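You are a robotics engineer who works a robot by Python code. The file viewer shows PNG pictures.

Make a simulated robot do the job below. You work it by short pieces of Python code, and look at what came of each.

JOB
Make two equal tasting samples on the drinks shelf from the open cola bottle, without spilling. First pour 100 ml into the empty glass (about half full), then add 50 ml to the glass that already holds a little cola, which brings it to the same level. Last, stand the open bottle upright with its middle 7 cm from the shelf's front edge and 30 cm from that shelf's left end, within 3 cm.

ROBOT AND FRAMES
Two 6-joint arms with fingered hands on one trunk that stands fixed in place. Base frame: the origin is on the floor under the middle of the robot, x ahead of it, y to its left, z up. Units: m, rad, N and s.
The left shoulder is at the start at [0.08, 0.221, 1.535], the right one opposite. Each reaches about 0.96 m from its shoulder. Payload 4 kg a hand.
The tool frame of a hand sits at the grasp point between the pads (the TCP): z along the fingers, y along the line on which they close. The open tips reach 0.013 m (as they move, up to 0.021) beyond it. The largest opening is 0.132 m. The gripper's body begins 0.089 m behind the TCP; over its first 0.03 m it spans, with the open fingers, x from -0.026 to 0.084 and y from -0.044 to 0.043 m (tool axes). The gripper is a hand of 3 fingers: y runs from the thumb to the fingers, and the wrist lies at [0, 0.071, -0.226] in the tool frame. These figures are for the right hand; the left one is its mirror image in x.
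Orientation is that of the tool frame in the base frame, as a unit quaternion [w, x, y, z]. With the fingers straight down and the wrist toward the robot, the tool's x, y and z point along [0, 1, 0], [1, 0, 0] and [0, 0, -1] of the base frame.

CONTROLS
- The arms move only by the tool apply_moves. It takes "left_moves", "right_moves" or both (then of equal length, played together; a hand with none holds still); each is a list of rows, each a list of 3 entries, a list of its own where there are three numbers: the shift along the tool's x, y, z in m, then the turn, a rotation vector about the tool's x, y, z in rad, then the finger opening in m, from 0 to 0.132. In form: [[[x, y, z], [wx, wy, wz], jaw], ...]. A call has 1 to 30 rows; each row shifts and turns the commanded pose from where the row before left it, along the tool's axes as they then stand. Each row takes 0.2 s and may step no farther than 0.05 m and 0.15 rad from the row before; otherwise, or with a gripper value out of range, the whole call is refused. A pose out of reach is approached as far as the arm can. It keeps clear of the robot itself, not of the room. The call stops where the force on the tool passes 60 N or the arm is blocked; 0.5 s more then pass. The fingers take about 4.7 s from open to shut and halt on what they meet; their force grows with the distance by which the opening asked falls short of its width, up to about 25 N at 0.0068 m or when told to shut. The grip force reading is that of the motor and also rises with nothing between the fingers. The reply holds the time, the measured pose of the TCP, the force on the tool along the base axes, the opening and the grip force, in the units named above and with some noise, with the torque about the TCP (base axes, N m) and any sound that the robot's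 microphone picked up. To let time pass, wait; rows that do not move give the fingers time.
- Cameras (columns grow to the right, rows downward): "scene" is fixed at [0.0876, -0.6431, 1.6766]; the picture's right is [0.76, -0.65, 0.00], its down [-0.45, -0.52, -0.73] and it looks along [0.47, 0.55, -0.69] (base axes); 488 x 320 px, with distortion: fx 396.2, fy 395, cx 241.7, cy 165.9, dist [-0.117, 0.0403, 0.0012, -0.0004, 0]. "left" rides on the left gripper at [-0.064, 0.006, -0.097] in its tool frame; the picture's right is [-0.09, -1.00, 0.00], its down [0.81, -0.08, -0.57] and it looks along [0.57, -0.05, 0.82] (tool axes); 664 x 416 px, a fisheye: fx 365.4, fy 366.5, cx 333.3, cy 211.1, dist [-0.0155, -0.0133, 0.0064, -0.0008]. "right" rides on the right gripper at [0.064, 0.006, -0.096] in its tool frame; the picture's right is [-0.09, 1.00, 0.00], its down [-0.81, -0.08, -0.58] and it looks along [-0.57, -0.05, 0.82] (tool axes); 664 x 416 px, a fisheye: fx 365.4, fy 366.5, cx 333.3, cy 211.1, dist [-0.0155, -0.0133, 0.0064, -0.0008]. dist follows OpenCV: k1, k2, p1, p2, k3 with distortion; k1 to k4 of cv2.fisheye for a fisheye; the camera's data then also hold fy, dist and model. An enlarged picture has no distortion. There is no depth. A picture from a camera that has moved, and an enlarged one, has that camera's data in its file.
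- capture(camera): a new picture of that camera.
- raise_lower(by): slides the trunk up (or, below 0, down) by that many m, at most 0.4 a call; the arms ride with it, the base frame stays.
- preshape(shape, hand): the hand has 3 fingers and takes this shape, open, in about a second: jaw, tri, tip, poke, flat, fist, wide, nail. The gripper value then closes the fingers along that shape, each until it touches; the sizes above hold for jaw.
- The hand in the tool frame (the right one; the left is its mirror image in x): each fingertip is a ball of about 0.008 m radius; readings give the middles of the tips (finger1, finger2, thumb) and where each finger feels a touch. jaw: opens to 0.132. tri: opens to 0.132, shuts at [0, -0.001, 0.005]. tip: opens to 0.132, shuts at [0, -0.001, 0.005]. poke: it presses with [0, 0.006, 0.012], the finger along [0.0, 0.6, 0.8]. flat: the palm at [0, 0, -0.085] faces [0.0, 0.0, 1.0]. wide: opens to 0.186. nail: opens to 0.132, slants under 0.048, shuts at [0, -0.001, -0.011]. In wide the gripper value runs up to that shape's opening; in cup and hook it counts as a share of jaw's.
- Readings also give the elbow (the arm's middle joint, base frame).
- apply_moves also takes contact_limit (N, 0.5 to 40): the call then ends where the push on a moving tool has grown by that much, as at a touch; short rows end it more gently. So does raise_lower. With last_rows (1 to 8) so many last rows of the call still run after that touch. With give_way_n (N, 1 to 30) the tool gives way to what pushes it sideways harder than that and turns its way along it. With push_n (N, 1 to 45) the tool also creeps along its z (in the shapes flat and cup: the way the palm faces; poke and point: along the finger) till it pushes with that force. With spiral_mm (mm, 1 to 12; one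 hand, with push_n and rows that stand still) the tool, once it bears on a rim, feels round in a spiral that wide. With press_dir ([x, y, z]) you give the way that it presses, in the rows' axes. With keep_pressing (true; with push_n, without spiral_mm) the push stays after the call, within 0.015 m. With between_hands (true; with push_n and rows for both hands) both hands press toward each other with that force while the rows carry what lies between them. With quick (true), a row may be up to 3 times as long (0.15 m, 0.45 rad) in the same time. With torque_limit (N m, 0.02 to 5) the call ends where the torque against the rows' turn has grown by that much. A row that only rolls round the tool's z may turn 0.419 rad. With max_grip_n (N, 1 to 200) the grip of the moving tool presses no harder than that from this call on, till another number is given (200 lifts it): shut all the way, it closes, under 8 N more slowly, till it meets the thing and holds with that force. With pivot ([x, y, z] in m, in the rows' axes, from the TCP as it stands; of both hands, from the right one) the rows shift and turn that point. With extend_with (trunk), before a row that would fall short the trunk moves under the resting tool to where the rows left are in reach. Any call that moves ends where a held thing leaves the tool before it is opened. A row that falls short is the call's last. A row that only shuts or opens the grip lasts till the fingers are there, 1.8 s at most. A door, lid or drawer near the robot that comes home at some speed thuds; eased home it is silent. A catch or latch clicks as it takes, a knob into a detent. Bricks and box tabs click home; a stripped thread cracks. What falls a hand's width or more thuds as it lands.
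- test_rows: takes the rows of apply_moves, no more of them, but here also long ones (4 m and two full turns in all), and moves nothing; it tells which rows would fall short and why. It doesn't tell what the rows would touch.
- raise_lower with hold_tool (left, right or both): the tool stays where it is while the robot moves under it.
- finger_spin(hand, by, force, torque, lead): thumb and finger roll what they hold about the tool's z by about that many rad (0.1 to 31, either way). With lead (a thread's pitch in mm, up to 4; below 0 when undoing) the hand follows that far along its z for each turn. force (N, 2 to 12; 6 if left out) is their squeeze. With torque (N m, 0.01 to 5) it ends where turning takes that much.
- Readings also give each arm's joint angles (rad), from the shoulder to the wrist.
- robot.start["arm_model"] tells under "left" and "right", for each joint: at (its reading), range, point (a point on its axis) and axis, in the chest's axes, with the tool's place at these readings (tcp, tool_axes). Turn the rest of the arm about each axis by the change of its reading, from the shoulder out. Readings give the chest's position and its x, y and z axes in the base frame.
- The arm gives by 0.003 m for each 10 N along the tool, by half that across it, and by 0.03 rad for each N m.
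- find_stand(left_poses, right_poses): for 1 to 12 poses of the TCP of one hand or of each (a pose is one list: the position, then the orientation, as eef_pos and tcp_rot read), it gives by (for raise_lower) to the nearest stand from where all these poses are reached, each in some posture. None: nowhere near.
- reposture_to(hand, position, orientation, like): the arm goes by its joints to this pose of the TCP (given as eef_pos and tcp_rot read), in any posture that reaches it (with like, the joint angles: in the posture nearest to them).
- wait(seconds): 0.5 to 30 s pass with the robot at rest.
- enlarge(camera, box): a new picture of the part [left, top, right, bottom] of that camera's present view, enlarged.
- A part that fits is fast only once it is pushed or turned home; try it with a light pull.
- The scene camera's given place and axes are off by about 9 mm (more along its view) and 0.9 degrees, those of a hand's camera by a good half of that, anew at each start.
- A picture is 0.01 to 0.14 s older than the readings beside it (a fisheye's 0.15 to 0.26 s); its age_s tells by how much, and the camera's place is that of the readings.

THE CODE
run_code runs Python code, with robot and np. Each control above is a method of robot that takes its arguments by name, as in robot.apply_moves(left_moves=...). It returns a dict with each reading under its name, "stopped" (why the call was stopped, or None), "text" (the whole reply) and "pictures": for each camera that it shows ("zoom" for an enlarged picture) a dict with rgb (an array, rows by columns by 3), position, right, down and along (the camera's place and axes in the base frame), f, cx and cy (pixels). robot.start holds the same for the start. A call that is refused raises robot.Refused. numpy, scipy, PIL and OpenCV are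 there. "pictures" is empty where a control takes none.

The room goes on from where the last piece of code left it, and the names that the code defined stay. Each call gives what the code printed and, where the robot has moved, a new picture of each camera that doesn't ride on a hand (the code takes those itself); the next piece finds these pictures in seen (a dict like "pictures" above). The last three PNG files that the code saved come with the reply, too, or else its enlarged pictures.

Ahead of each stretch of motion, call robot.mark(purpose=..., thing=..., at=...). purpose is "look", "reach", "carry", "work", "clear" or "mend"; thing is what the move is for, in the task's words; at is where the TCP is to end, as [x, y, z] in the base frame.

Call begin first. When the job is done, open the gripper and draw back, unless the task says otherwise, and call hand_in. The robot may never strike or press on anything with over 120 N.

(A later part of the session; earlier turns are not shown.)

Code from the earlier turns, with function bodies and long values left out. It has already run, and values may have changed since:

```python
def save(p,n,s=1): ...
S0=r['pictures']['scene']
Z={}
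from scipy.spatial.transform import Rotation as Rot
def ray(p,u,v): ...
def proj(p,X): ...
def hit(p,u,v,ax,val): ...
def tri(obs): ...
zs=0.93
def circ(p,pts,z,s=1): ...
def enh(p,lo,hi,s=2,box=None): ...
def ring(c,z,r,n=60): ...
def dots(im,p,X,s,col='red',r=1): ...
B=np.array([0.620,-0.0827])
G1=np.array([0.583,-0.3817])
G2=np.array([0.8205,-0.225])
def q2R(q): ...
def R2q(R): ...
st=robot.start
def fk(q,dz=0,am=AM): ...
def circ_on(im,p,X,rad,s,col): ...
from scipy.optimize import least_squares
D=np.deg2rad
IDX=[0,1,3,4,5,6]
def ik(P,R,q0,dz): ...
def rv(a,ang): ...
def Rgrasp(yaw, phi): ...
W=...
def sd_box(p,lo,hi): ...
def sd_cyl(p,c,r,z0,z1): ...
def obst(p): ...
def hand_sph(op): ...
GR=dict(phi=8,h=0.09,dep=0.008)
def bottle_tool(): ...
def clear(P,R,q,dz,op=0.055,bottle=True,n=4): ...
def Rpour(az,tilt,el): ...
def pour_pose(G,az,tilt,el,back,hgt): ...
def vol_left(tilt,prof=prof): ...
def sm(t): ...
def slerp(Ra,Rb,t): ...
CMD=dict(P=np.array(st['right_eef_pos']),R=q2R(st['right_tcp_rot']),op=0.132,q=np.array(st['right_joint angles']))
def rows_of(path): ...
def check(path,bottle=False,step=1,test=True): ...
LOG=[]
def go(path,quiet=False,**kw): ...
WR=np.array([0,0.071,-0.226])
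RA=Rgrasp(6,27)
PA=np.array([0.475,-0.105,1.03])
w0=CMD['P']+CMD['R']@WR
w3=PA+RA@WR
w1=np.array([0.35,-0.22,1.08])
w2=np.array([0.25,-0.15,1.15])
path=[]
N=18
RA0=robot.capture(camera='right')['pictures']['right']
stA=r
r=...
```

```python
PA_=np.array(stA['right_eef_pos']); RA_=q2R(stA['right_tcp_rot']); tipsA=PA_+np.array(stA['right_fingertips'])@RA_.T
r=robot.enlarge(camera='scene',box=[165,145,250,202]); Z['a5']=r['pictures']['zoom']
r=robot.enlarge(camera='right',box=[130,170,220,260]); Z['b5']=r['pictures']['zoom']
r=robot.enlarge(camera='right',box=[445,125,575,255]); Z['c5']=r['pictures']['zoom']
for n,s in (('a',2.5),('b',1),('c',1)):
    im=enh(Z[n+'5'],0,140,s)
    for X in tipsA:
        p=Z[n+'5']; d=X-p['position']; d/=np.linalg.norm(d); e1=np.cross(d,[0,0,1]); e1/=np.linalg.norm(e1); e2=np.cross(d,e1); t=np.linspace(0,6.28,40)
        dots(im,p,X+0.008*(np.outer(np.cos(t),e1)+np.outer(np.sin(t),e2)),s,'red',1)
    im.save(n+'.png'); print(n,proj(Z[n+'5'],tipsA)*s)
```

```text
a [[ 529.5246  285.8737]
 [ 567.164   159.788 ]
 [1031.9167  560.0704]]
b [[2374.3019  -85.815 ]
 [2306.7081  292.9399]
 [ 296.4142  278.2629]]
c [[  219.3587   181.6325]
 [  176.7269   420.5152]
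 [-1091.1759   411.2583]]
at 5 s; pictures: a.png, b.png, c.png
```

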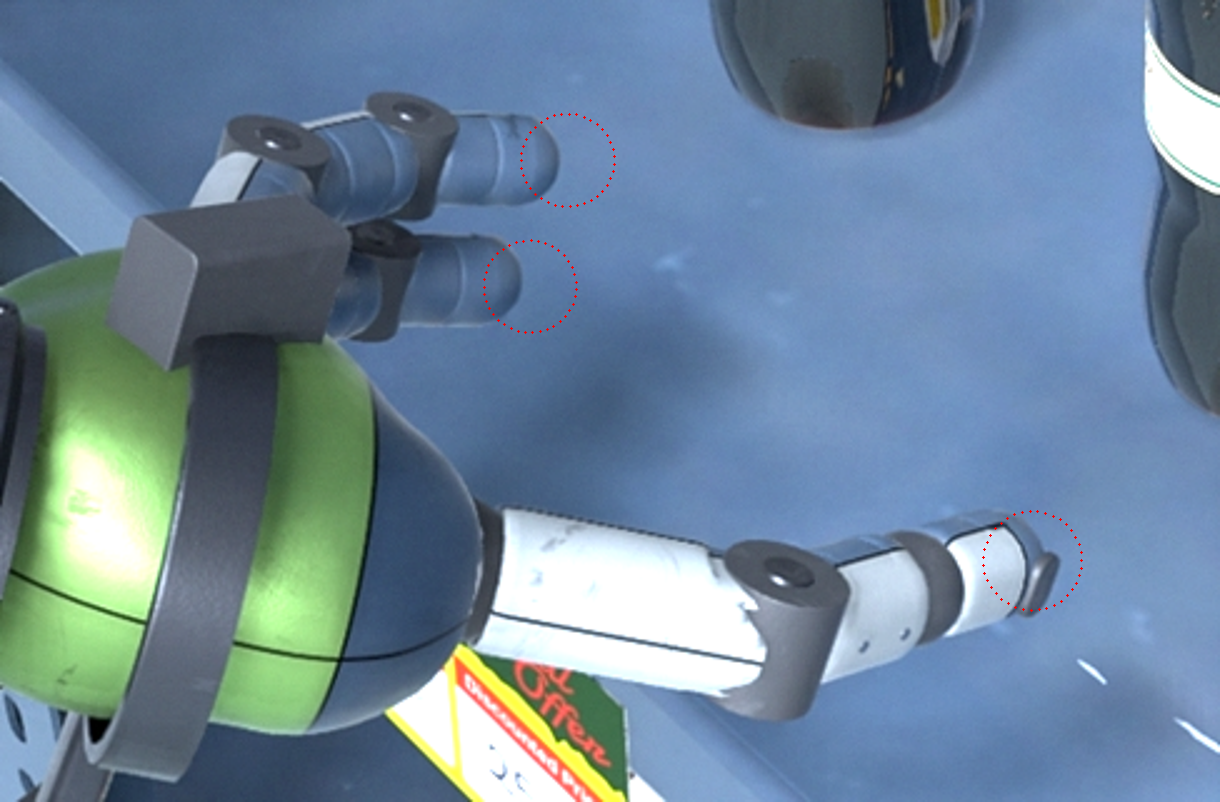

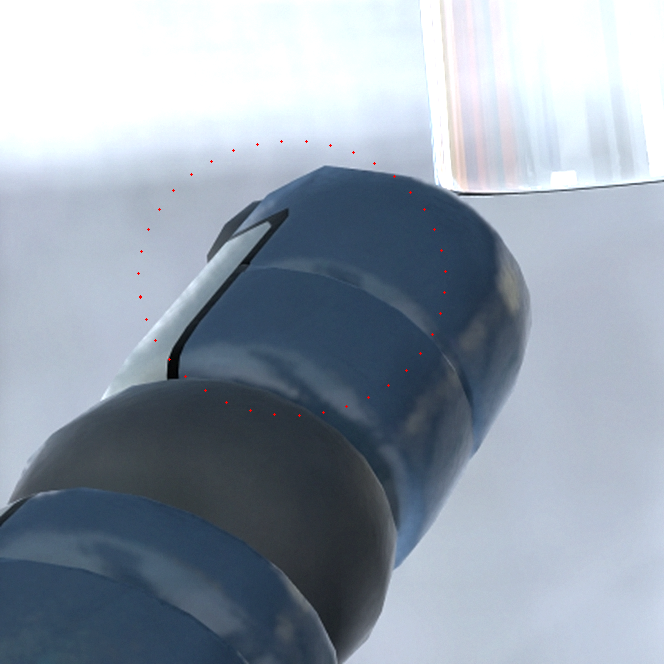

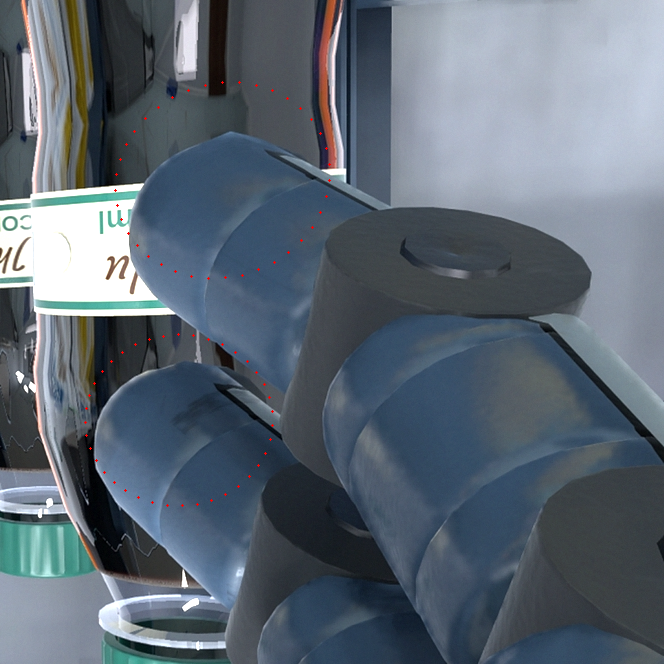

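```python
def px(u,v,s): return ((u+.5)/s-.5,(v+.5)/s-.5)
def is_scene(p): return p['position'][2]>1.6
def corr(p,c=None):
    if c is None: c=CAL
    e=c[:6] if is_scene(p) else c[6:12]
    M=np.array([p['right'],p['down'],p['along']]).T; M2=M@Rot.from_rotvec(e[3:]).as_matrix()
    q=dict(p); q['position']=np.array(p['position'])+M@e[:3]; q['right'],q['down'],q['along']=M2.T; return q
PTS={ # name: (on shelf?, observations)
 'g1':(0,[(Z['c3'],211,353,2),(Z['c4'],1028,449,2)]),'g2':(0,[(Z['c3'],335,438,2),(Z['c4'],750,468,2)]),'g3':(0,[(Z['c3'],467,532,2),(Z['c4'],467,490,2)]),
 'sp':(1,[(Z['b2'],262,199,2),(Z['c4'],689,334,2)]),'s1':(1,[(Z['a2'],745,599,2),(Z['a4'],250,170,2)]),'s2':(1,[(Z['a2'],781,593,2),(Z['a4'],233,182,2)]),
 's3':(1,[(Z['a5'],1091,671,2.5),(RA0,495,83,2)]),'s4':(1,[(Z['b3'],628,83,2),(RA0,407,101,2)]),'s5':(1,[(Z['b3'],677,122,2),(RA0,259,100,2)]),
 'cap':(0,[(Z['a'],396.5,261,1),(Z['b4'],1032,205,2)])}
for k,(o,ob) in PTS.items(): print(k,tri([(p,*px(u,v,s)) for p,u,v,s in ob]))
KNOWN=[(tipsA[0],Z['c5'],232,225,1),(tipsA[1],Z['c5'],188,447,1),(tipsA[2],Z['b5'],378,302,1),(tipsA[0],Z['a5'],476,280,2.5),(tipsA[1],Z['a5'],513,159,2.5),(tipsA[2],Z['a5'],995,558,2.5)]
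PAR0=dict(zs=.93,Bx=.62,By=-.083,hr=.15,G1x=.583,G1y=-.382,G2x=.82,G2y=-.225,gh=.089,gr0=.031,gr1=.036,rr=.0174,rl=.0275)
def line_axis(p,u,v,s,c):
    o,d=ray(p,*px(u,v,s)); n=np.linalg.norm(d[:2]); t=((c-o[:2])@d[:2])/n**2; X=o+t*d
    return np.linalg.norm(X[:2]-c),X[2],t
EXTRA=[]
def resid(x,show=False):
    c=x[:12]; P=dict(zip(PAR0,x[12:12+len(PAR0)])); Xs=x[12+len(PAR0):].reshape(-1,3); out={}
    out['prior']=c/np.array([.005,.005,.009,.009,.009,.009,.003,.003,.005,.005,.005,.005])
    def pr(X,p,u,v,s,sig):
        p=corr(p,c); o,d=ray(p,*px(u,v,s)); w=X-o; e=w-(w@d)*d; return e/sig
    for X,(k,(on,ob)) in zip(Xs,PTS.items()):
        out[k]=np.concatenate([pr(X,*o,0.0005) for o in ob]+([[(X[2]-P['zs'])/0.0003]] if on else []))
    out['tips']=np.concatenate([pr(*k,0.0015) for k in KNOWN])
    Bc=np.array([P['Bx'],P['By']]);g1=np.array([P['G1x'],P['G1y']]);g2=np.array([P['G2x'],P['G2y']]); z=P['zs']
    out['ring']=np.r_[pr(np.r_[Bc,z+P['hr']],Z['a3'],489,346,2,.0004),pr(np.r_[Bc,z+P['hr']],Z['a4'],720,1131,2,.0004)]
    def cr(p,pts,s,cc,zz,r): p=corr(p,c); return np.array([np.linalg.norm(hit(p,*px(u,v,s),2,zz)[:2]-cc)-r for u,v in pts])/0.0006
    out['g1b']=cr(Z['b2'],[(305,495),(350,548),(410,574),(470,581),(530,566),(570,528)],2,g1,z+.001,P['gr0'])
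    out['g1r']=cr(Z['b2'],[(327,190),(360,108),(470,67),(590,94),(660,155),(687,235),(650,315),(540,348),(430,325),(355,262)],2,g1,z+P['gh']-.001,P['gr1'])
    out['g2b']=cr(Z['c2'],[(307,330),(330,395),(400,455),(470,483),(540,491),(620,478),(680,443)],2,g2,z+.001,P['gr0'])
    def sil(p,pts,s,cc,rf):
        p=corr(p,c); o=[]
        for u,v in pts: r,h,t=line_axis(p,u,v,s,cc); o.append((r-rf(h-z))/0.0004)
        return np.array(o)
    gf=lambda h:P['gr0']+(P['gr1']-P['gr0'])*h/P['gh']
    out['g2s']=sil(Z['b4'],[(253,280),(279,600),(325,1170),(968,260),(1018,570),(1107,1125)],2,g2,gf)
    out['g1s']=sil(Z['c4'],[(290,385),(316,470),(466,975)],2,g1,gf)
    out['g2h']=np.array([line_axis(corr(Z['b4'],c),u,v,2,g2)[1]-z-P['gh'] for u,v in[(400,1221),(720,1200),(1085,1155)]])/0.0005
    out['lab']=np.r_[sil(Z['a4'],[(483,562),(498,720),(865,535),(874,690)],2,Bc,lambda h:P['rl']),sil(Z['a2'],[(379,330),(602,320)],2,Bc,lambda h:P['rl'])]
    out['rr']=np.r_[sil(Z['a4'],[(608,1139),(832,1123)],2,Bc,lambda h:P['rr']),sil(Z['a3'],[(360,345),(618,349)],2,Bc,lambda h:P['rr'])]
    for i,f in enumerate(EXTRA): out['x%d'%i]=f(locals())
    if show:
        for k,v in out.items(): print(k,np.round(v,1))
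    return np.concatenate(list(out.values()))
def bundle(show=True):
    global CAL,PAR,XS
    x0=np.r_[np.zeros(12),list(PAR0.values()),np.concatenate([tri([(p,*px(u,v,s)) for p,u,v,s in ob])[0] for o,ob in PTS.values()])]
    s=least_squares(resid,x0,loss='soft_l1',f_scale=2,x_scale=0.005); resid(s.x,show)
    sd=np.sqrt(np.diag(np.linalg.inv(s.jac.T@s.jac)))
    CAL=s.x[:12]; PAR=dict(zip(PAR0,s.x[12:])); XS=dict(zip(PTS,s.x[12+len(PAR0):].reshape(-1,3)))
    print(CAL); print({k:'%.4f+-%.4f'%(v,e) for (k,v),e in zip(PAR.items(),sd[12:])})
bundle()
```

```text
g1 (array([ 0.6723, -0.3243,  0.9542]), [0.004080059442238388, 0.004080059442238437])
g2 (array([ 0.6751, -0.3725,  0.9534]), [0.004093302674853783, 0.004093302674853594])
g3 (array([ 0.6772, -0.4216,  0.9529]), [0.004625770734857186, 0.00462577073485757])
sp (array([ 0.5992, -0.3145,  0.9502]), [0.004532121852525154, 0.004532121852525022])
s1 (array([ 0.6397, -0.1563,  0.9541]), [0.0022732663552356707, 0.0022732663552358008])
s2 (array([ 0.6484, -0.1604,  0.9538]), [0.002300960252087265, 0.002300960252087195])
s3 (array([ 0.5231, -0.1362,  0.9553]), [0.002361846258961743, 0.0023618462589617114])
s4 (array([ 0.5286, -0.1596,  0.9539]), [0.0030346721802553918, 0.0030346721802553844])
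s5 (array([ 0.529 , -0.1978,  0.9486]), [0.0017146399633761423, 0.0017146399633762139])
cap (array([ 0.6983, -0.1782,  0.9679]), [0.002235951820063957, 0.002235951820064017])
prior [ 0.6 -0.8  1.7 -0.6  0.5 -0.1 -0.7 -0.3 -0.8  1.8 -0.8 -1.2]
g1 [ 0.2  0.2  0.2 -0.2 -0.2 -0.2]
g2 [-0.2 -0.2 -0.3  0.2  0.2  0.3]
g3 [-0. -0. -0.  0.  0.  0.]
sp [ 0.3  0.3  0.3 -0.3 -0.3 -0.2 -0.1]
s1 [ 0.1  0.3  0.3 -0.1 -0.3 -0.3  0. ]
s2 [ 0.1  0.4  0.3 -0.1 -0.4  0.  -0.2]
s3 [ 0.2 -0.1  0.1 -0.2  0.1 -0.6  0.3]
s4 [ 0.2  0.3  0.3 -0.3 -0.3 -0.5  0.1]
s5 [-4.8 -3.5 -5.   6.8  2.4 13.4 -0. ]
cap [ 0.1  0.3  0.2 -0.1 -0.3 -0.2]
tips [ 0.1 -0.2 -0.5  0.1 -0.2 -0.1 -0.1 -0.1  0.2  0.2 -0.2 -0.1  0.6  0.2
  0.5 -0.8  0.3 -0.3]
ring [ 0.2  0.   0.2  0.1 -0.1 -0.2]
g1b [-0.1  1.1  0.   0.1  0.4  0. ]
g1r [ 0.1 -0.2 -0.1  0.8  0.1 -0.1  0.6 -0.4  0.9  0.2]
g2b [-0.2 -0.1  0.1  0.3 -0.2 -0.8 -0.7]
g2s [-0.1 -0.2 -0.3 -0.4 -0.4 -0.6]
g1s [ 0.6  0.6 -0.3]
g2h [-0.3  1.4 -0.9]
lab [-0.3 -0.5 -0.3 -0.7  0.7  1.3]
rr [-0.3 -0.1  0.3  0.1]
[ 0.003  -0.004   0.0155 -0.0051  0.0046 -0.0009 -0.002  -0.0009 -0.0042
  0.009  -0.004  -0.0059]
{'zs': '0.9493+-0.0013', 'Bx': '0.6101+-0.0020', 'By': '-0.1020+-0.0010', 'hr': '0.1444+-0.0015', 'G1x': '0.5758+-0.0020', 'G1y': '-0.3883+-0.0030', 'G2x': '0.8029+-0.0041', 'G2y': '-0.2397+-0.0021', 'gh': '0.0862+-0.0010', 'gr0': '0.0302+-0.0004', 'gr1': '0.0344+-0.0004', 'rr': '0.0161+-0.0003', 'rl': '0.0263+-0.0003'}
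at 5 s; pictures: none, as the robot has not moved
```

```python
del PTS['s5']; bundle(False)
def upd():
    global zs,B,G1,G2
    zs=PAR['zs']; B=np.array([PAR['Bx'],PAR['By']]); G1=np.array([PAR['G1x'],PAR['G1y']]); G2=np.array([PAR['G2x'],PAR['G2y']]); W.update(zs=zs,G1=G1,G2=G2)
upd()
p=corr(Z['a4'])
print('bottle left sil (r,h)')
for u,v in [(457,116),(447,200),(455,295),(472,375),(487,440),(490,500),(485,556),(498,724),(503,810),(515,890),(543,965),(572,1025),(606,1075),(632,1132),(637,1185),(640,1240),(815,1228),(811,1165),(808,1105),(829,1057),(848,215),(823,92)]:
    print((u,v),np.round(line_axis(p,u,v,2,B)[:2],4))
def cyl_h(p,u,v,s,c,rf,far=False):
    o,d=ray(p,*px(u,v,s)); h=0.03
    for i in range(6):
        r=rf(h); a=d[:2]@d[:2]; b=d[:2]@(o[:2]-c); cc=((o[:2]-c)**2).sum()-r*r; disc=np.sqrt(max(b*b-a*cc,0))
        t=(-b+(disc if far else -disc))/a; h=o[2]+t*d[2]-zs
    return h
gout=lambda h:PAR['gr0']+(PAR['gr1']-PAR['gr0'])*h/PAR['gh']
gin=lambda h:gout(h)-0.002
print('label',cyl_h(p,680,538,2,B,lambda h:.0263),cyl_h(p,690,722,2,B,lambda h:.0263),'level',cyl_h(p,715,1086,2,B,lambda h:.0163),'mouth',cyl_h(p,730,1265,2,B,lambda h:.013),'bottom',cyl_h(p,640,63,2,B,lambda h:.024))
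p=corr(Z['b4'])
print('G2 inner bottom',[cyl_h(p,u,v,2,G2,gin) for u,v in[(500,337),(630,330),(760,328)]],'level',[cyl_h(p,u,v,2,G2,gin) for u,v in[(500,580),(650,570),(800,564)]], 'sides',[line_axis(p,u,v,2,G2)[1]-zs for u,v in [(275,366),(982,342),(295,608),(1018,573)]])
p=corr(Z['c2'])
print('scene G2 bottom',[cyl_h(p,u,v,2,G2,gin) for u,v in[(450,413),(550,432)]],'level',[cyl_h(p,u,v,2,G2,gin) for u,v in[(450,307),(550,336)]])
p=corr(Z['b2'])
print('inner rim',circ(p,[(339,190),(368,113),(470,77),(586,102),(652,160),(676,235),(644,307),(540,337),(433,315),(363,256)],zs+PAR['gh']-.001,2))
print('inner bottom G1',[cyl_h(p,u,v,2,G1,gin) for u,v in[(350,503),(410,537),(470,546)]])
Sc=corr(S0)
for nm,(u,v) in dict(b1=(562,368),b2=(630,315),b3=(709,362)).items(): print(nm,hit(Sc,u/2.5,v/2.5,2,zs))
print('b1',circ(corr(Z['a2']),[(70,325),(110,365),(160,376),(210,365),(245,330)],zs+.003,2),'b3',circ(corr(Z['a2']),[(683,300),(720,335),(765,345),(810,337),(850,305)],zs+.003,2))
for u,v in [(202,358),(578,610)]: print(hit(corr(Z['c3']),u/2,v/2,2,zs))
print('carton top',tri([(corr(Z['c3']),252/2,135/2),(corr(Z['c4']),1150/2,990/2)]),tri([(corr(Z['c3']),308/2,88/2),(corr(Z['c4']),1254/2,964/2)]))
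r=robot.enlarge(camera='scene',box=[135,110,215,190]); Z['a6']=r['pictures']['zoom']; enh(Z['a6'],0,140,2.5).save('a.png')
r=robot.enlarge(camera='scene',box=[250,230,350,320]); Z['b6']=r['pictures']['zoom']; enh(Z['b6'],0,160,2.5).save('b.png')
```

```text
[ 0.0025 -0.0038  0.0119 -0.0046  0.0055  0.0006 -0.0026 -0.0012 -0.0055
  0.0076 -0.0026 -0.0053]
{'zs': '0.9489+-0.0013', 'Bx': '0.6108+-0.0019', 'By': '-0.1022+-0.0010', 'hr': '0.1453+-0.0015', 'G1x': '0.5758+-0.0020', 'G1y': '-0.3895+-0.0028', 'G2x': '0.8044+-0.0039', 'G2y': '-0.2404+-0.0020', 'gh': '0.0868+-0.0009', 'gr0': '0.0303+-0.0004', 'gr1': '0.0345+-0.0004', 'rr': '0.0162+-0.0003', 'rl': '0.0264+-0.0003'}
bottle left sil (r,h)
(457, 116) [0.0243 0.9521]
(447, 200) [0.0266 0.9628]
(455, 295) [0.0268 0.9751]
(472, 375) [0.0255 0.9857]
(487, 440) [0.0243 0.9944]
(490, 500) [0.0246 1.0024]
(485, 556) [0.026  1.0099]
(498, 724) [0.0263 1.033 ]
(503, 810) [0.0267 1.045 ]
(515, 890) [0.0261 1.0564]
(543, 965) [0.0231 1.0675]
(572, 1025) [0.0198 1.0766]
(606, 1075) [0.0156 1.0844]
(632, 1132) [0.0126 1.0932]
(637, 1185) [0.0126 1.1012]
(640, 1240) [0.0128 1.1095]
(815, 1228) [0.0127 1.1098]
(811, 1165) [0.0128 1.1003]
(808, 1105) [0.013  1.0913]
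(829, 1057) [0.0164 1.0844]
(848, 215) [0.0268 0.9686]
(823, 92) [0.0246 0.9525]
label 0.06102230614273885 0.08391657062889135 level 0.1340027255841576 mouth 0.1605549003653053 bottom 0.0039046620610189153
G2 inner bottom [np.float64(0.0120193926398664), np.float64(0.012065794110248995), np.float64(0.012053914660647314)] level [np.float64(0.03217620599567139), np.float64(0.032209541469840675), np.float64(0.03219138032779656)] sides [np.float64(0.01075887153251709), np.float64(0.011114174709952795), np.float64(0.03180201858154574), np.float64(0.03219060473086299)]
scene G2 bottom [np.float64(0.011796544148461763), np.float64(0.011967354009907671)] level [np.float64(0.032379135120347846), np.float64(0.03218414853751839)]
inner rim (array([ 0.5758, -0.3898]), np.float64(0.032374769548296184), np.float64(0.00032918255418812396))
inner bottom G1 [np.float64(0.011350881757243303), np.float64(0.011390037360454852), np.float64(0.011699067171872302)]
b1 [0.608  0.0209 0.9489]
b2 [0.7295 0.0428 0.9489]
b3 [ 0.7394 -0.0785  0.9489]
b1 (array([0.6014, 0.0151]), np.float64(0.02383111344354116), np.float64(0.00030023721688037934)) b3 (array([ 0.7324, -0.0824]), np.float64(0.023164405927282538), np.float64(0.00033056786825931154))
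[ 0.6727 -0.3281  0.9489]
[ 0.6806 -0.4645  0.9489]
carton top (array([ 0.6732, -0.3249,  1.0491]), [8.04458199316473e-05, 8.04458199314989e-05]) (array([ 0.7022, -0.3234,  1.049 ]), [7.636930048098531e-05, 7.636930048094586e-05])
at 5 s; pictures: a.png, b.png
```

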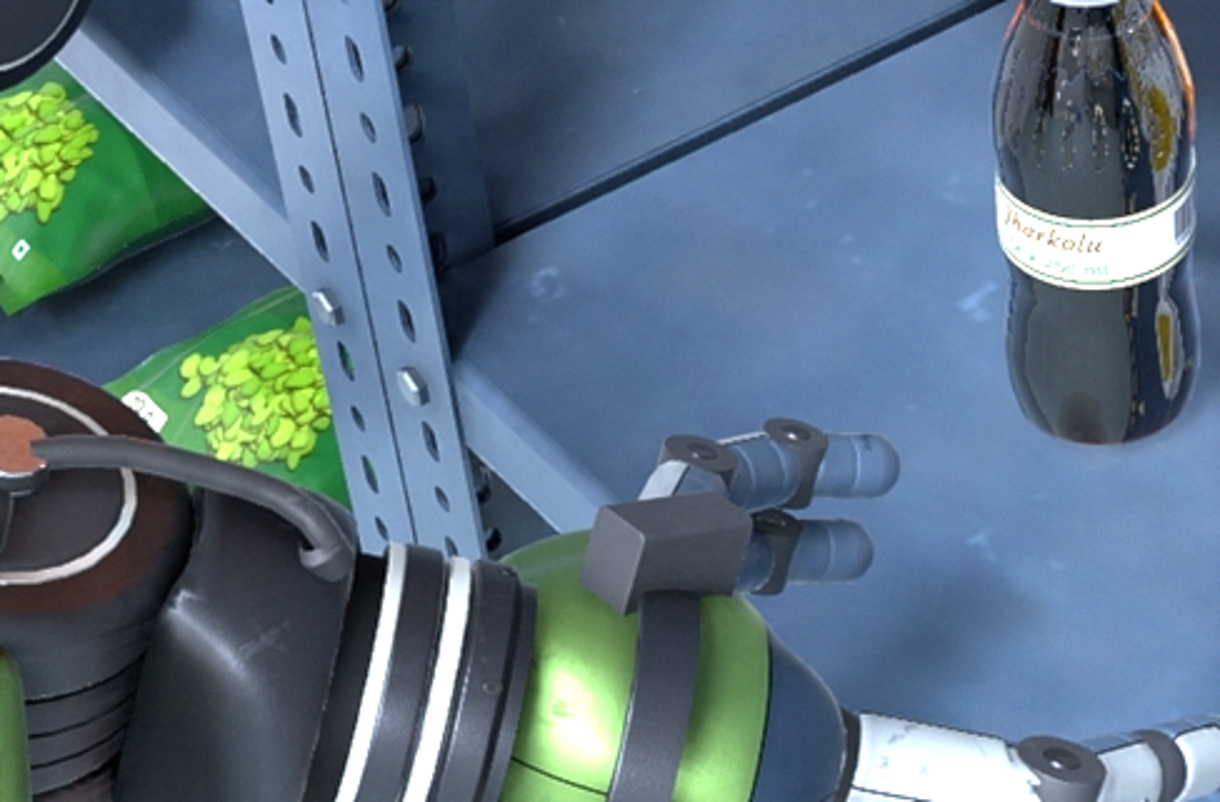

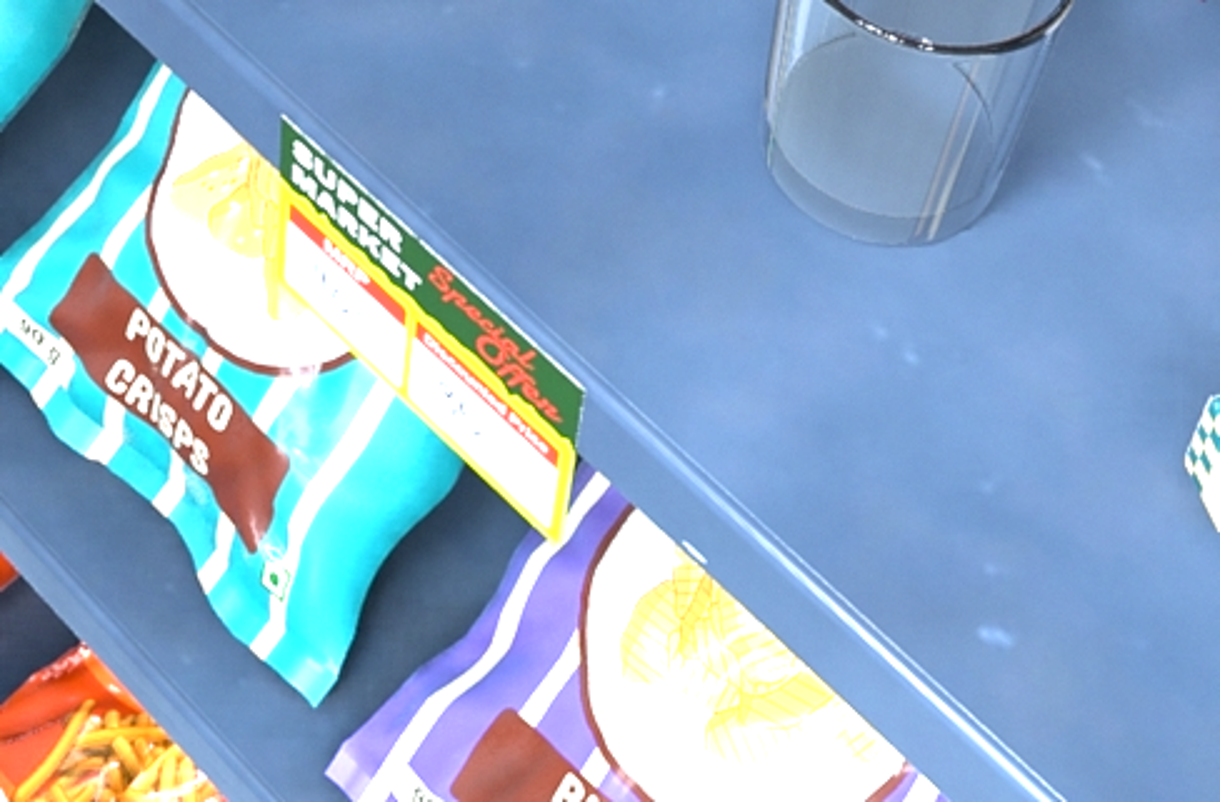

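```python
p=corr(Z['a6'])
for u,v in [(445,270),(500,244),(750,124),(1000,4)]: print('left end',hit(p,*px(u,v,2.5),2,zs))
for u,v in [(462,375),(600,495)]: print('front',hit(p,*px(u,v,2.5),2,zs-0.002))
p=corr(Z['b6'])
for u,v in [(590,388),(800,570),(1050,798)]: print('front',hit(p,*px(u,v,2.5),2,zs-0.002))
p=corr(RA0)
for u,v in [(5,113),(120,55),(290,3)]: print('front hand',hit(p,*px(u,v,2),2,zs-0.001))
for u,v in [(1320,155),(1040,215)]: print('left hand',hit(p,*px(u,v,2),2,zs))
for u,v in [(70,3),(500,283),(970,590)]: print('upper lip',hit(corr(Z['c2']),*px(u,v,2),0,0.471))
W.update(xf=0.470,bs=[np.array([0.6022,0.016]),np.array([0.723,0.038]),np.array([0.7335,-0.0815])],cart=([0.672,-0.48],[0.77,-0.323]),top=0.35)
BH=0.1606
GR.update(phi=8,h=0.086,dep=0.010)
RG=Rgrasp(6,GR['phi']); PG=np.r_[B,zs]-RG@bottle_tool()[0]; print(PG)
PB=PG-0.06*np.array([np.cos(D(6)),np.sin(D(6)),0])+[0,0,0.002]; RB=Rgrasp(6,12)
path=[]; N=5
for i in range(1,N+1):
    t=0.5*i/N+0.5*sm(i/N); path.append((CMD['P']+(PB-CMD['P'])*t,slerp(CMD['R'],RB,t),0.10-0.012*t))
check(path)
```

```text
left end [0.4922 0.1824 0.9489]
left end [0.5107 0.1821 0.9489]
left end [0.5991 0.1816 0.9489]
left end [0.6943 0.181  0.9489]
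front [0.4719 0.1419 0.9469]
front [0.4734 0.075  0.9469]
front [ 0.4708 -0.3884  0.9469]
front [ 0.4729 -0.4523  0.9469]
front [ 0.4731 -0.5234  0.9469]
front hand [ 0.4696 -0.2481  0.9479]
front hand [ 0.4673 -0.2079  0.9479]
front hand [ 0.4694 -0.1685  0.9479]
left hand [0.5506 0.1844 0.9489]
left hand [0.812  0.1869 0.9489]
upper lip [ 0.471  -0.3794  1.2961]
upper lip [ 0.471  -0.4249  1.296 ]
upper lip [ 0.471  -0.4703  1.2957]
[ 0.6207 -0.1012  1.0335]
0 [ 0.488 -0.105  1.031] 0.013 0.040 [-0.7  -0.33  1.89 -1.24 -1.35 -0.35] 0.0 shelf-f:59 b1-f:91 upper-box:170 post-f:191
1 [ 0.507 -0.106  1.032] 0.019 0.059 [-0.66 -0.3   1.83 -1.29 -1.29 -0.29] 0.0 shelf-f:61 b1-f:76 upper-box:169 G1-th:186
2 [ 0.529 -0.107  1.033] 0.021 0.065 [-0.62 -0.26  1.76 -1.35 -1.23 -0.21] 0.0 shelf-cam:57 b1-f:61 b3-f:168 upper-box:169
3 [ 0.548 -0.107  1.035] 0.019 0.059 [-0.59 -0.22  1.7  -1.4  -1.19 -0.14] 0.0 shelf-cam:39 b1-f:50 b3-f:149 b2-f:159
4 [ 0.561 -0.107  1.036] 0.013 0.040 [-0.57 -0.19  1.65 -1.45 -1.16 -0.08] 0.0 shelf-cam:28 b1-f:44 b3-f:136 b2-f:149
every row is in reach
right fingertips at the last pose, as now bent (base frame): [[0.558, -0.049, 1.023], [0.563, -0.048, 1.047], [0.572, -0.165, 1.035]]
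at 5 s; pictures: scene
```

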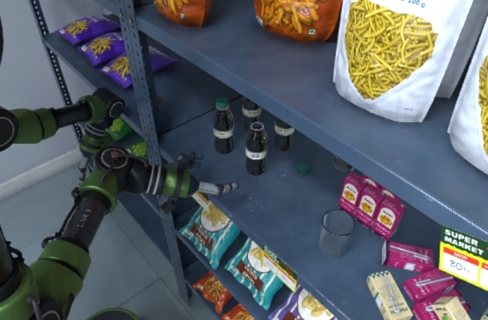

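```python
path=[]; N=10
P0=CMD['P']; P1=PG-0.075*np.array([np.cos(D(6)),np.sin(D(6)),0])+[0,0,0.003]
for i in range(1,N+1):
    t=0.3*i/N+0.7*sm(i/N); path.append(((1-t)**2*P0+2*t*(1-t)*P1+t*t*PG,slerp(CMD['R'],RG,t),0.10-0.018*t))
check(path,step=3,test=False)
robot.mark(purpose='reach',thing='open cola bottle',at=PG.tolist())
stG=go(path); print(stG['right_fingertips'])
RG0=robot.capture(camera='right')['pictures']['right']
im=enh(RG0,0,170,2)
for h,r_ in [(0.061,.0264),(0.084,.0264),(0.134,.016),(0.1453,.0162),(0.1606,.0127)]: dots(im,corr(RG0),ring(B,zs+h,r_,40),2,'red',1.5)
for h in (0.0322,0.0868): dots(im,corr(RG0),ring(G2,zs+h,gout(h),30),2,'red',1.5)
im.save('r.png')
r=robot.enlarge(camera='scene',box=[205,112,300,190]); Z['a7']=r['pictures']['zoom']; enh(Z['a7'],0,160,2.5).save('a.png')
```

```text
0 [ 0.482 -0.105  1.031] 0.007 0.016 [-0.71 -0.34  1.91 -1.22 -1.37 -0.38] 0.0 shelf-f:59 b1-f:96 upper-box:170 post-f:191
3 [ 0.528 -0.106  1.033] 0.018 0.042 [-0.62 -0.26  1.79 -1.3  -1.24 -0.28] 0.0 b1-f:61 shelf-cam:62 upper-box:165 b3-f:169
6 [ 0.585 -0.104  1.034] 0.018 0.042 [-0.53 -0.14  1.6  -1.44 -1.13 -0.1 ] 0.0 shelf-cam:24 b1-f:33 b3-f:113 b2-f:127
9 [ 0.621 -0.101  1.034] 0.007 0.016 [-0.49 -0.04  1.45 -1.54 -1.08  0.04] 0.0 shelf-cam:14 b1-f:25 b3-f:79 b2-f:98
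t 7.3 stopped None pos [0.6201, -0.1005, 1.0351] err mm [-0.6  0.7  1.6] rot err deg [ 0.01 -0.12 -0.07] F [-0.3, -0.5, 0.3] T [-0.01, 0.03, 0.0] open 0.0832 grip 0.0
[[0.0122, 0.0487, 0.0057], [-0.0123, 0.0481, 0.006], [0.0003, -0.0505, 0.0046]]
at 7 s; pictures: scene, r.png, a.png
```

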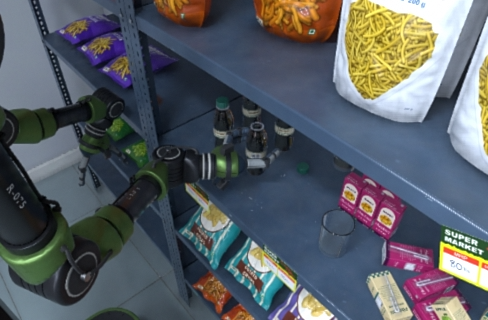

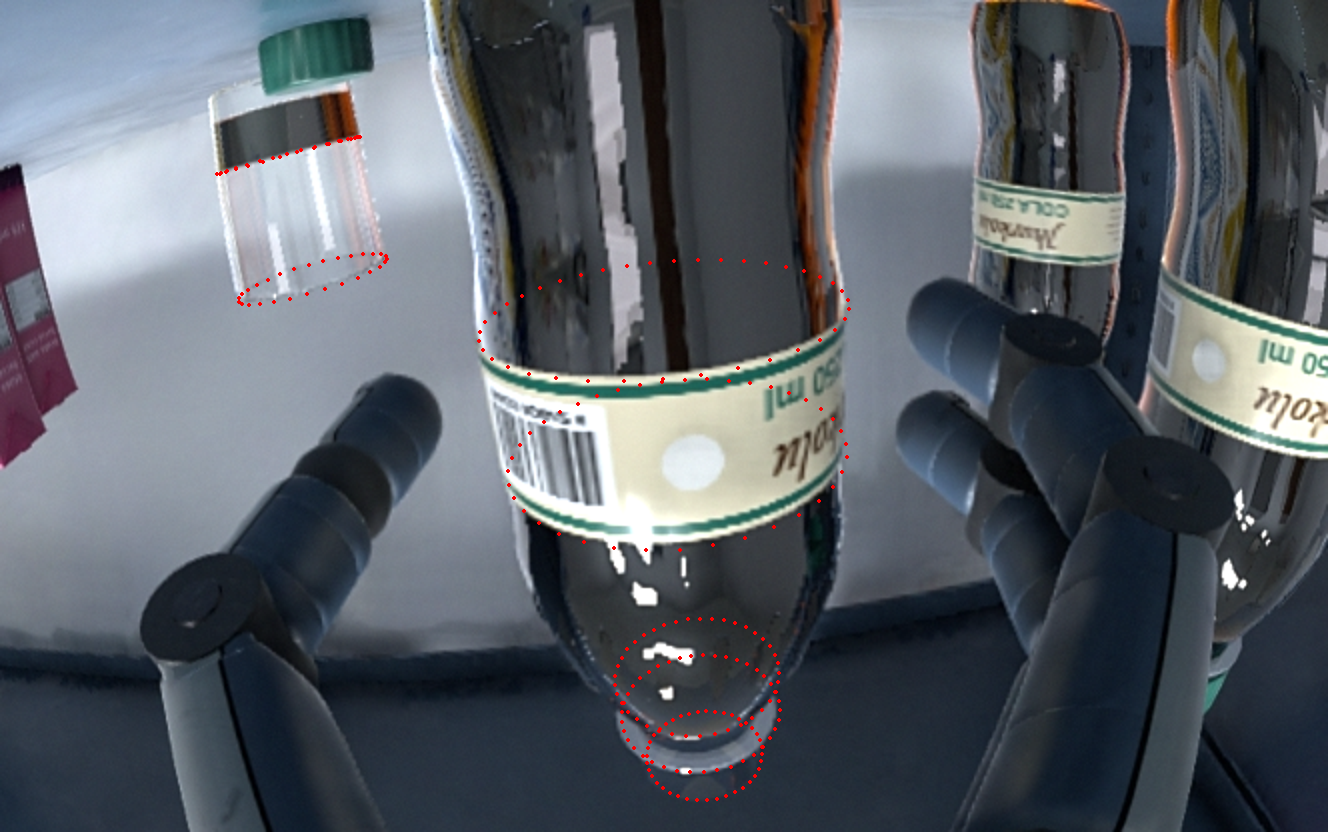

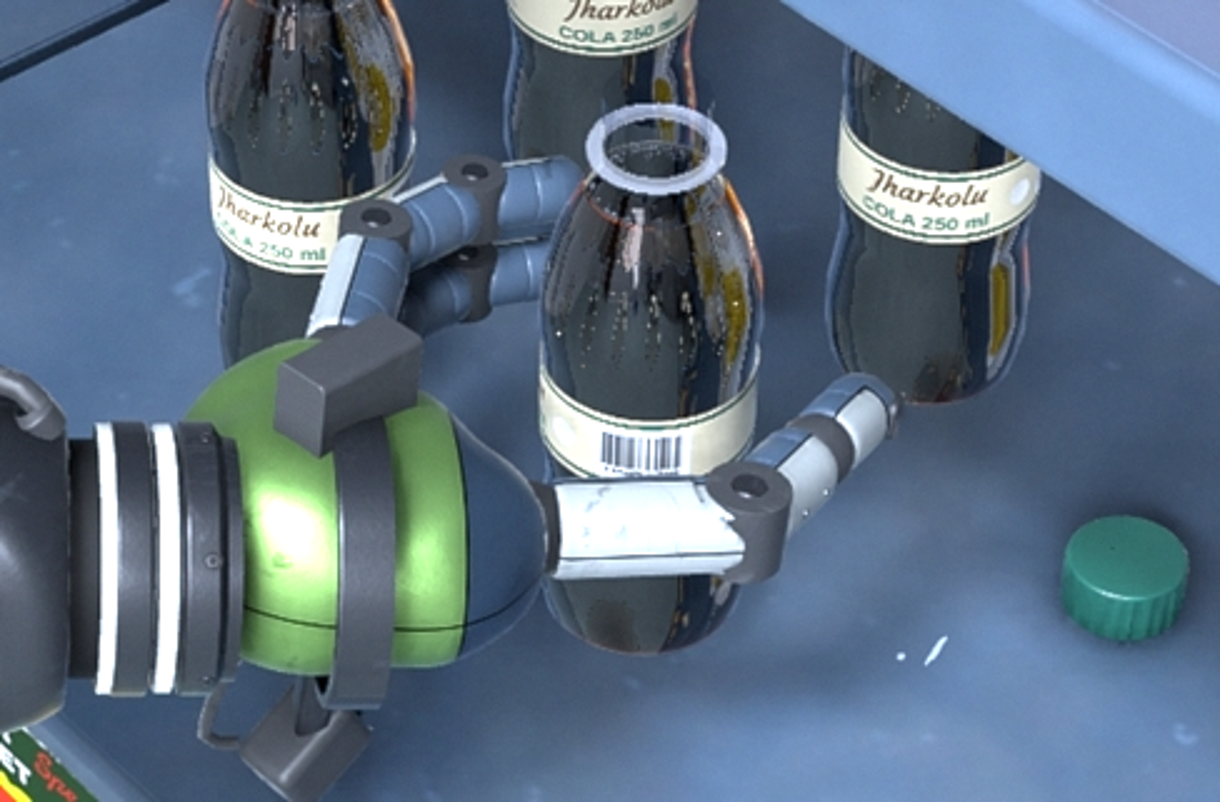

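```python
PG_=np.array(stG['right_eef_pos']); RG_=q2R(stG['right_tcp_rot'])
def toolpt(p,u,v,P,R,x=0):
    o,d=ray(corr(p),u,v); o=R.T@(o-P); d=R.T@d; return o+d*(x-o[0])/d[0]
for u,v in [(400,415),(343,490),(235,635)]: print(toolpt(RG0,u/2,v/2,PG_,RG_))
r=robot.enlarge(camera='right',box=[95,30,205,160]); Z['b8']=r['pictures']['zoom']; enh(Z['b8'],0,200,2).save('b.png')
r=robot.enlarge(camera='right',box=[295,310,400,412]); Z['c8']=r['pictures']['zoom']; enh(Z['c8'],0,110,1.5).save('c.png')
```

```text
[ 0.     -0.0548  0.0123]
[ 0.     -0.0588 -0.0104]
[ 0.     -0.0661 -0.0438]
at 7 s; pictures: b.png, c.png
```

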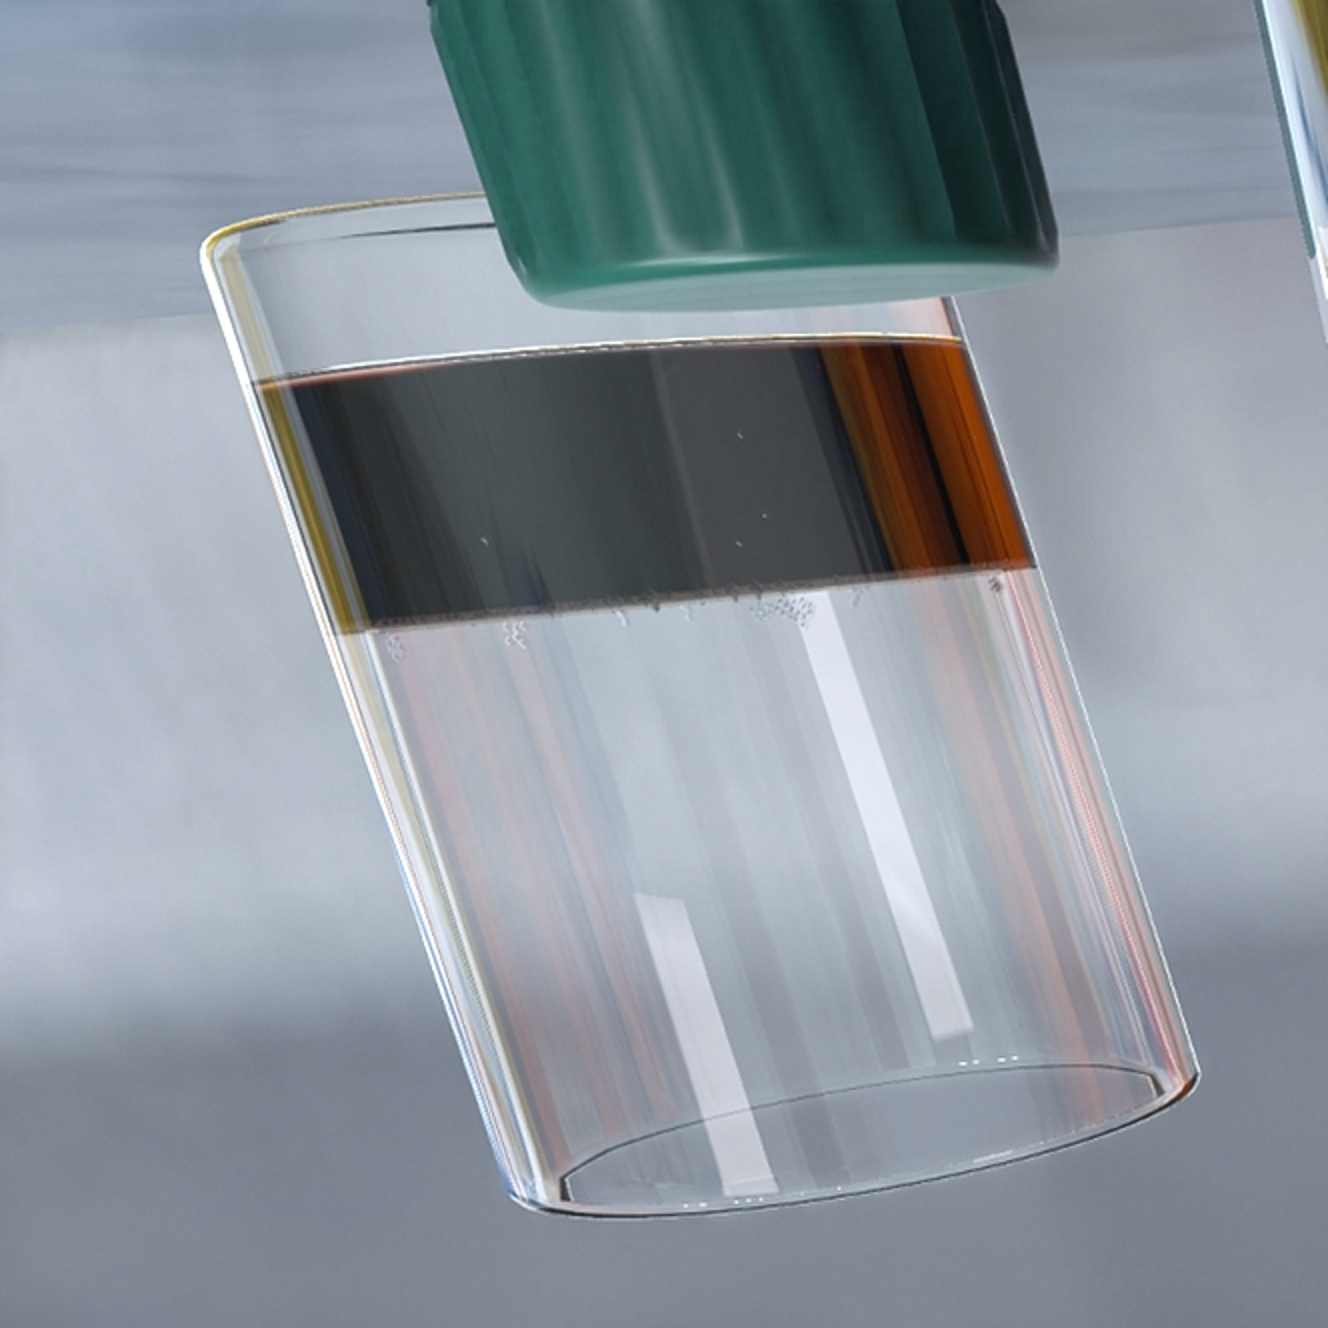

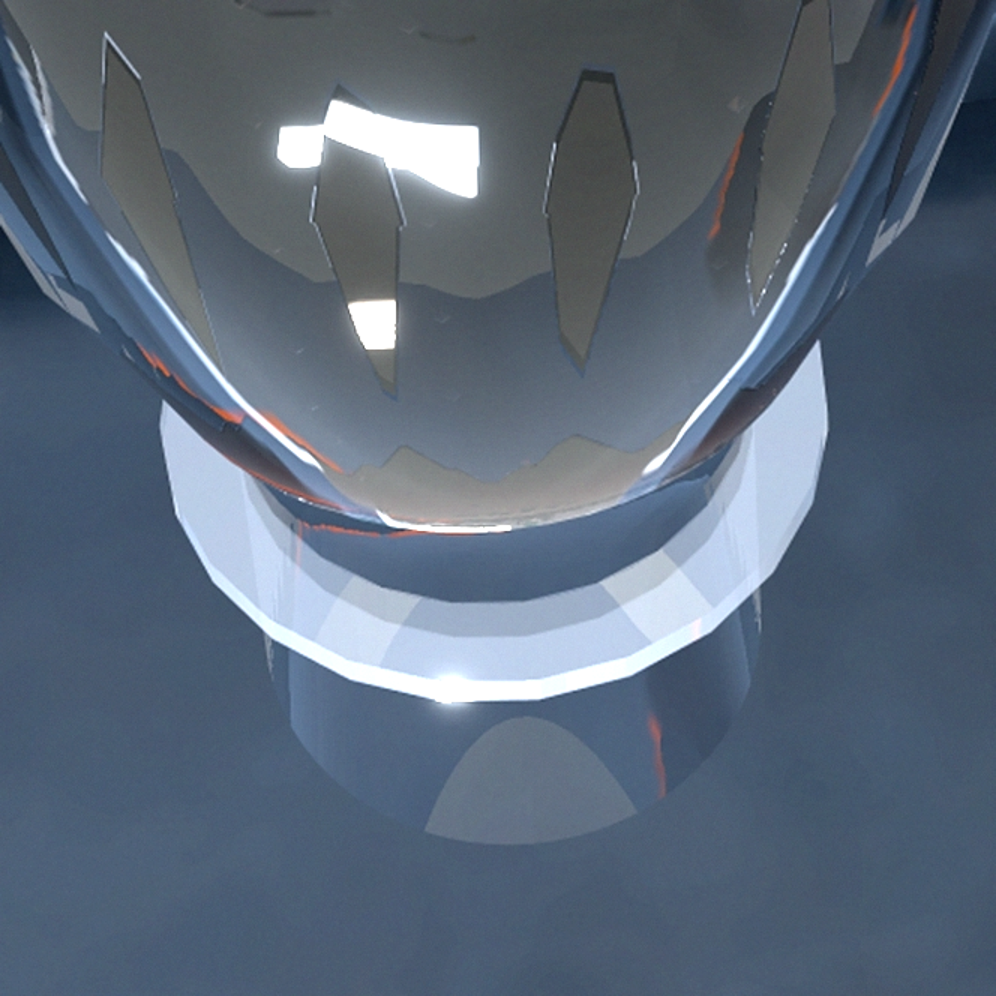

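```python
def ex1(L):
    sil,cr,P,z=L['sil'],L['cr'],L['P'],L['z']
    return np.r_[sil(Z['b8'],[(205,275),(328,635),(500,1170),(960,315),(1036,565),(1196,1060)],2,L['g2'],L['gf'])*0.5,
      sil(RG0,[(481,360),(510,490),(846,325),(840,470)],2,L['Bc'],lambda h:P['rl'])*0.5,
      cr(Z['c8'],[(161,425),(212,583),(350,680),(495,702),(630,678),(775,568),(828,425)],1.5,L['Bc'],z+P['hr']+0.0007,P['rr'])*0.5]
EXTRA[:]=[ex1]; bundle(True); upd()
print('bottle axis in tool at grip height',RG_.T@(np.r_[B,zs+0.086]-PG_))
gin=lambda h:gout(h)-0.003
p=corr(Z['b8']); print('bottom',[cyl_h(p,u,v,2,G2,gin) for u,v in[(480,357),(640,344)]],'level',[cyl_h(p,u,v,2,G2,gin) for u,v in[(560,613),(700,599)]],'rim',cyl_h(p,860,1192,2,G2,gout),'base',cyl_h(p,470,192,2,G2,gout))
print('mouth',cyl_h(corr(Z['c8']),510,845,1.5,B,lambda h:.0127))
```

```text
prior [ 0.4 -0.8  0.9 -0.5  0.7  0.1 -0.8 -0.4 -1.2  1.5 -0.8 -1.3]
g1 [ 0.1  0.1  0.1 -0.1 -0.1 -0.1]
g2 [-0.3 -0.3 -0.3  0.3  0.3  0.3]
g3 [-0. -0. -0.  0.  0.  0.]
sp [ 0.1  0.1  0.1 -0.1 -0.1 -0.1  0. ]
s1 [ 0.   0.1  0.1 -0.  -0.1 -0.1 -0. ]
s2 [-0.   0.2  0.1  0.  -0.2  0.3 -0.2]
s3 [-0.1 -0.5 -0.4  0.1  0.5  0.   0.2]
s4 [-0.1 -0.1 -0.1  0.1  0.1  0.1  0. ]
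cap [ 0.1  0.2  0.1 -0.1 -0.2 -0.1]
tips [ 0.3 -0.5 -0.3  0.2 -0.4 -0.   0.2  0.5  0.3  0.  -0.4 -0.3  0.4 -0.
  0.2 -1.   0.5 -0.2]
ring [ 0.2  0.1  0.2  0.  -0.3 -0.1]
g1b [-0.2  0.8 -0.2 -0.2  0.2 -0. ]
g1r [ 0.1 -0.2 -0.1  0.8  0.1 -0.2  0.6 -0.4  0.9  0.3]
g2b [-0.2 -0.1  0.1  0.4 -0.1 -0.7 -0.5]
g2s [ 0.1 -0.  -0.1 -0.2 -0.2 -0.5]
g1s [ 0.5  0.5 -0.6]
g2h [-0.2  1.5 -0.9]
lab [-0.3 -0.5 -0.1 -0.4  0.6  1.2]
rr [-0.5  0.1  0.1 -0.1]
x0 [-0.5 -0.6  0.4  0.6 -0.  -0.2  0.1 -0.2 -0.1 -0.7  0.6  0.5  0.3  0.1
  0.1 -0.2 -0.3]
[ 0.0019 -0.0039  0.0079 -0.0047  0.0065  0.0011 -0.0024 -0.0011 -0.006
  0.0075 -0.004  -0.0064]
{'zs': '0.9487+-0.0010', 'Bx': '0.6114+-0.0010', 'By': '-0.1024+-0.0009', 'hr': '0.1459+-0.0008', 'G1x': '0.5759+-0.0012', 'G1y': '-0.3910+-0.0016', 'G2x': '0.8056+-0.0018', 'G2y': '-0.2415+-0.0013', 'gh': '0.0872+-0.0007', 'gr0': '0.0304+-0.0002', 'gr1': '0.0347+-0.0002', 'rr': '0.0163+-0.0002', 'rl': '0.0265+-0.0002'}
bottle axis in tool at grip height [ 0.0016 -0.001  -0.0087]
bottom [np.float64(0.011551146504371612), np.float64(0.01149436100359924)] level [np.float64(0.03217845988276746), np.float64(0.03219689278957383)] rim 0.08594931990520738 base -0.00043110018490166713
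mouth 0.162286209927199
at 7 s; pictures: none, as the robot has not moved
```

```python
robot.mark(purpose='reach',thing='open cola bottle',at=PG.tolist())
PG2=PG+RG@np.array([0,-0.0003,-0.004])
path=[(PG+(PG2-PG)*0.5,RG,0.074),(PG2,RG,0.066),(PG2,RG,0.04),(PG2,RG,0.04)]
stC=go(path,max_grip_n=15); print(stC['text'])
RC0=robot.capture(camera='right')['pictures']['right']
im=enh(RC0,0,170,2)
for h,r_ in [(0.061,.0265),(0.084,.0265),(0.1459,.0163),(0.1615,.0127)]: dots(im,corr(RC0),ring(B,zs+h,r_,40),2,'red',1.5)
im.save('r.png')
r=robot.enlarge(camera='scene',box=[205,112,300,190]); Z['a9']=r['pictures']['zoom']; enh(Z['a9'],0,160,2.5).save('a.png')
```

```text
t 9.9 stopped None pos [0.6158, -0.1011, 1.0343] err mm [-1.   0.8  0.2] rot err deg [ 0.01 -0.12 -0.07] F [0.5, 1.1, -1.0] T [0.02, 0.04, -0.04] open 0.041 grip 4.6
time: 9.9
left_eef_pos: [0.3467, 0.3193, 0.8012]
left_tcp_rot: [0.0, 0.707, 0.707, -0.001]
left_force: [0.2, -0.5, -0.3]
left_mean force: [0.42, -0.15, 0.04]
left_torque: [0.02, 0.03, -0.01]
left_opening: 0.1317
left_grip_force: 0.1
left_shape: jaw
left_fingertips: [[-0.0117, 0.0741, 0.0047], [0.0118, 0.0736, 0.0054], [0.0002, -0.0757, 0.0047]]
left_joint angles: [0.281, -0.016, 0.0, 1.306, -0.194, -1.962, -0.293]
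left_elbow: [0.1081, 0.2315, 1.1583]
right_eef_pos: [0.6158, -0.1011, 1.0343]
right_tcp_rot: [0.656, -0.039, 0.753, 0.034]
right_force: [0.5, 1.1, -1.0]
right_mean force: [0.38, -0.27, 0.23]
right_torque: [0.02, 0.04, -0.04]
right_opening: 0.041
right_grip_force: 4.6
right_shape: jaw
right_fingertips: [[0.0124, 0.0286, 0.005], [-0.0117, 0.0287, 0.0044], [-0.0002, -0.0286, 0.0028]]
right_touch: [[0.0115, 0.0229, 0.0038], [-0.0121, 0.0237, 0.0015], [0.0008, -0.0219, -0.0012]]
right_joint angles: [-0.497, -0.058, 0.0, 1.471, -1.534, -1.086, 0.035]
right_elbow: [0.0926, -0.2132, 1.1576]
right joints allow a turn about the tool's z of: [4.189, -1.396]
trunk travel left (down, up): [-0.787, 0.053]
chest position: [0.0028, 0.0004, 1.5347]
chest axes: [[1.0, 0.0, -0.0016], [0.0, 1.0, -0.0005], [0.0016, 0.0005, 1.0]]
at 10 s; pictures: scene, r.png, a.png
```

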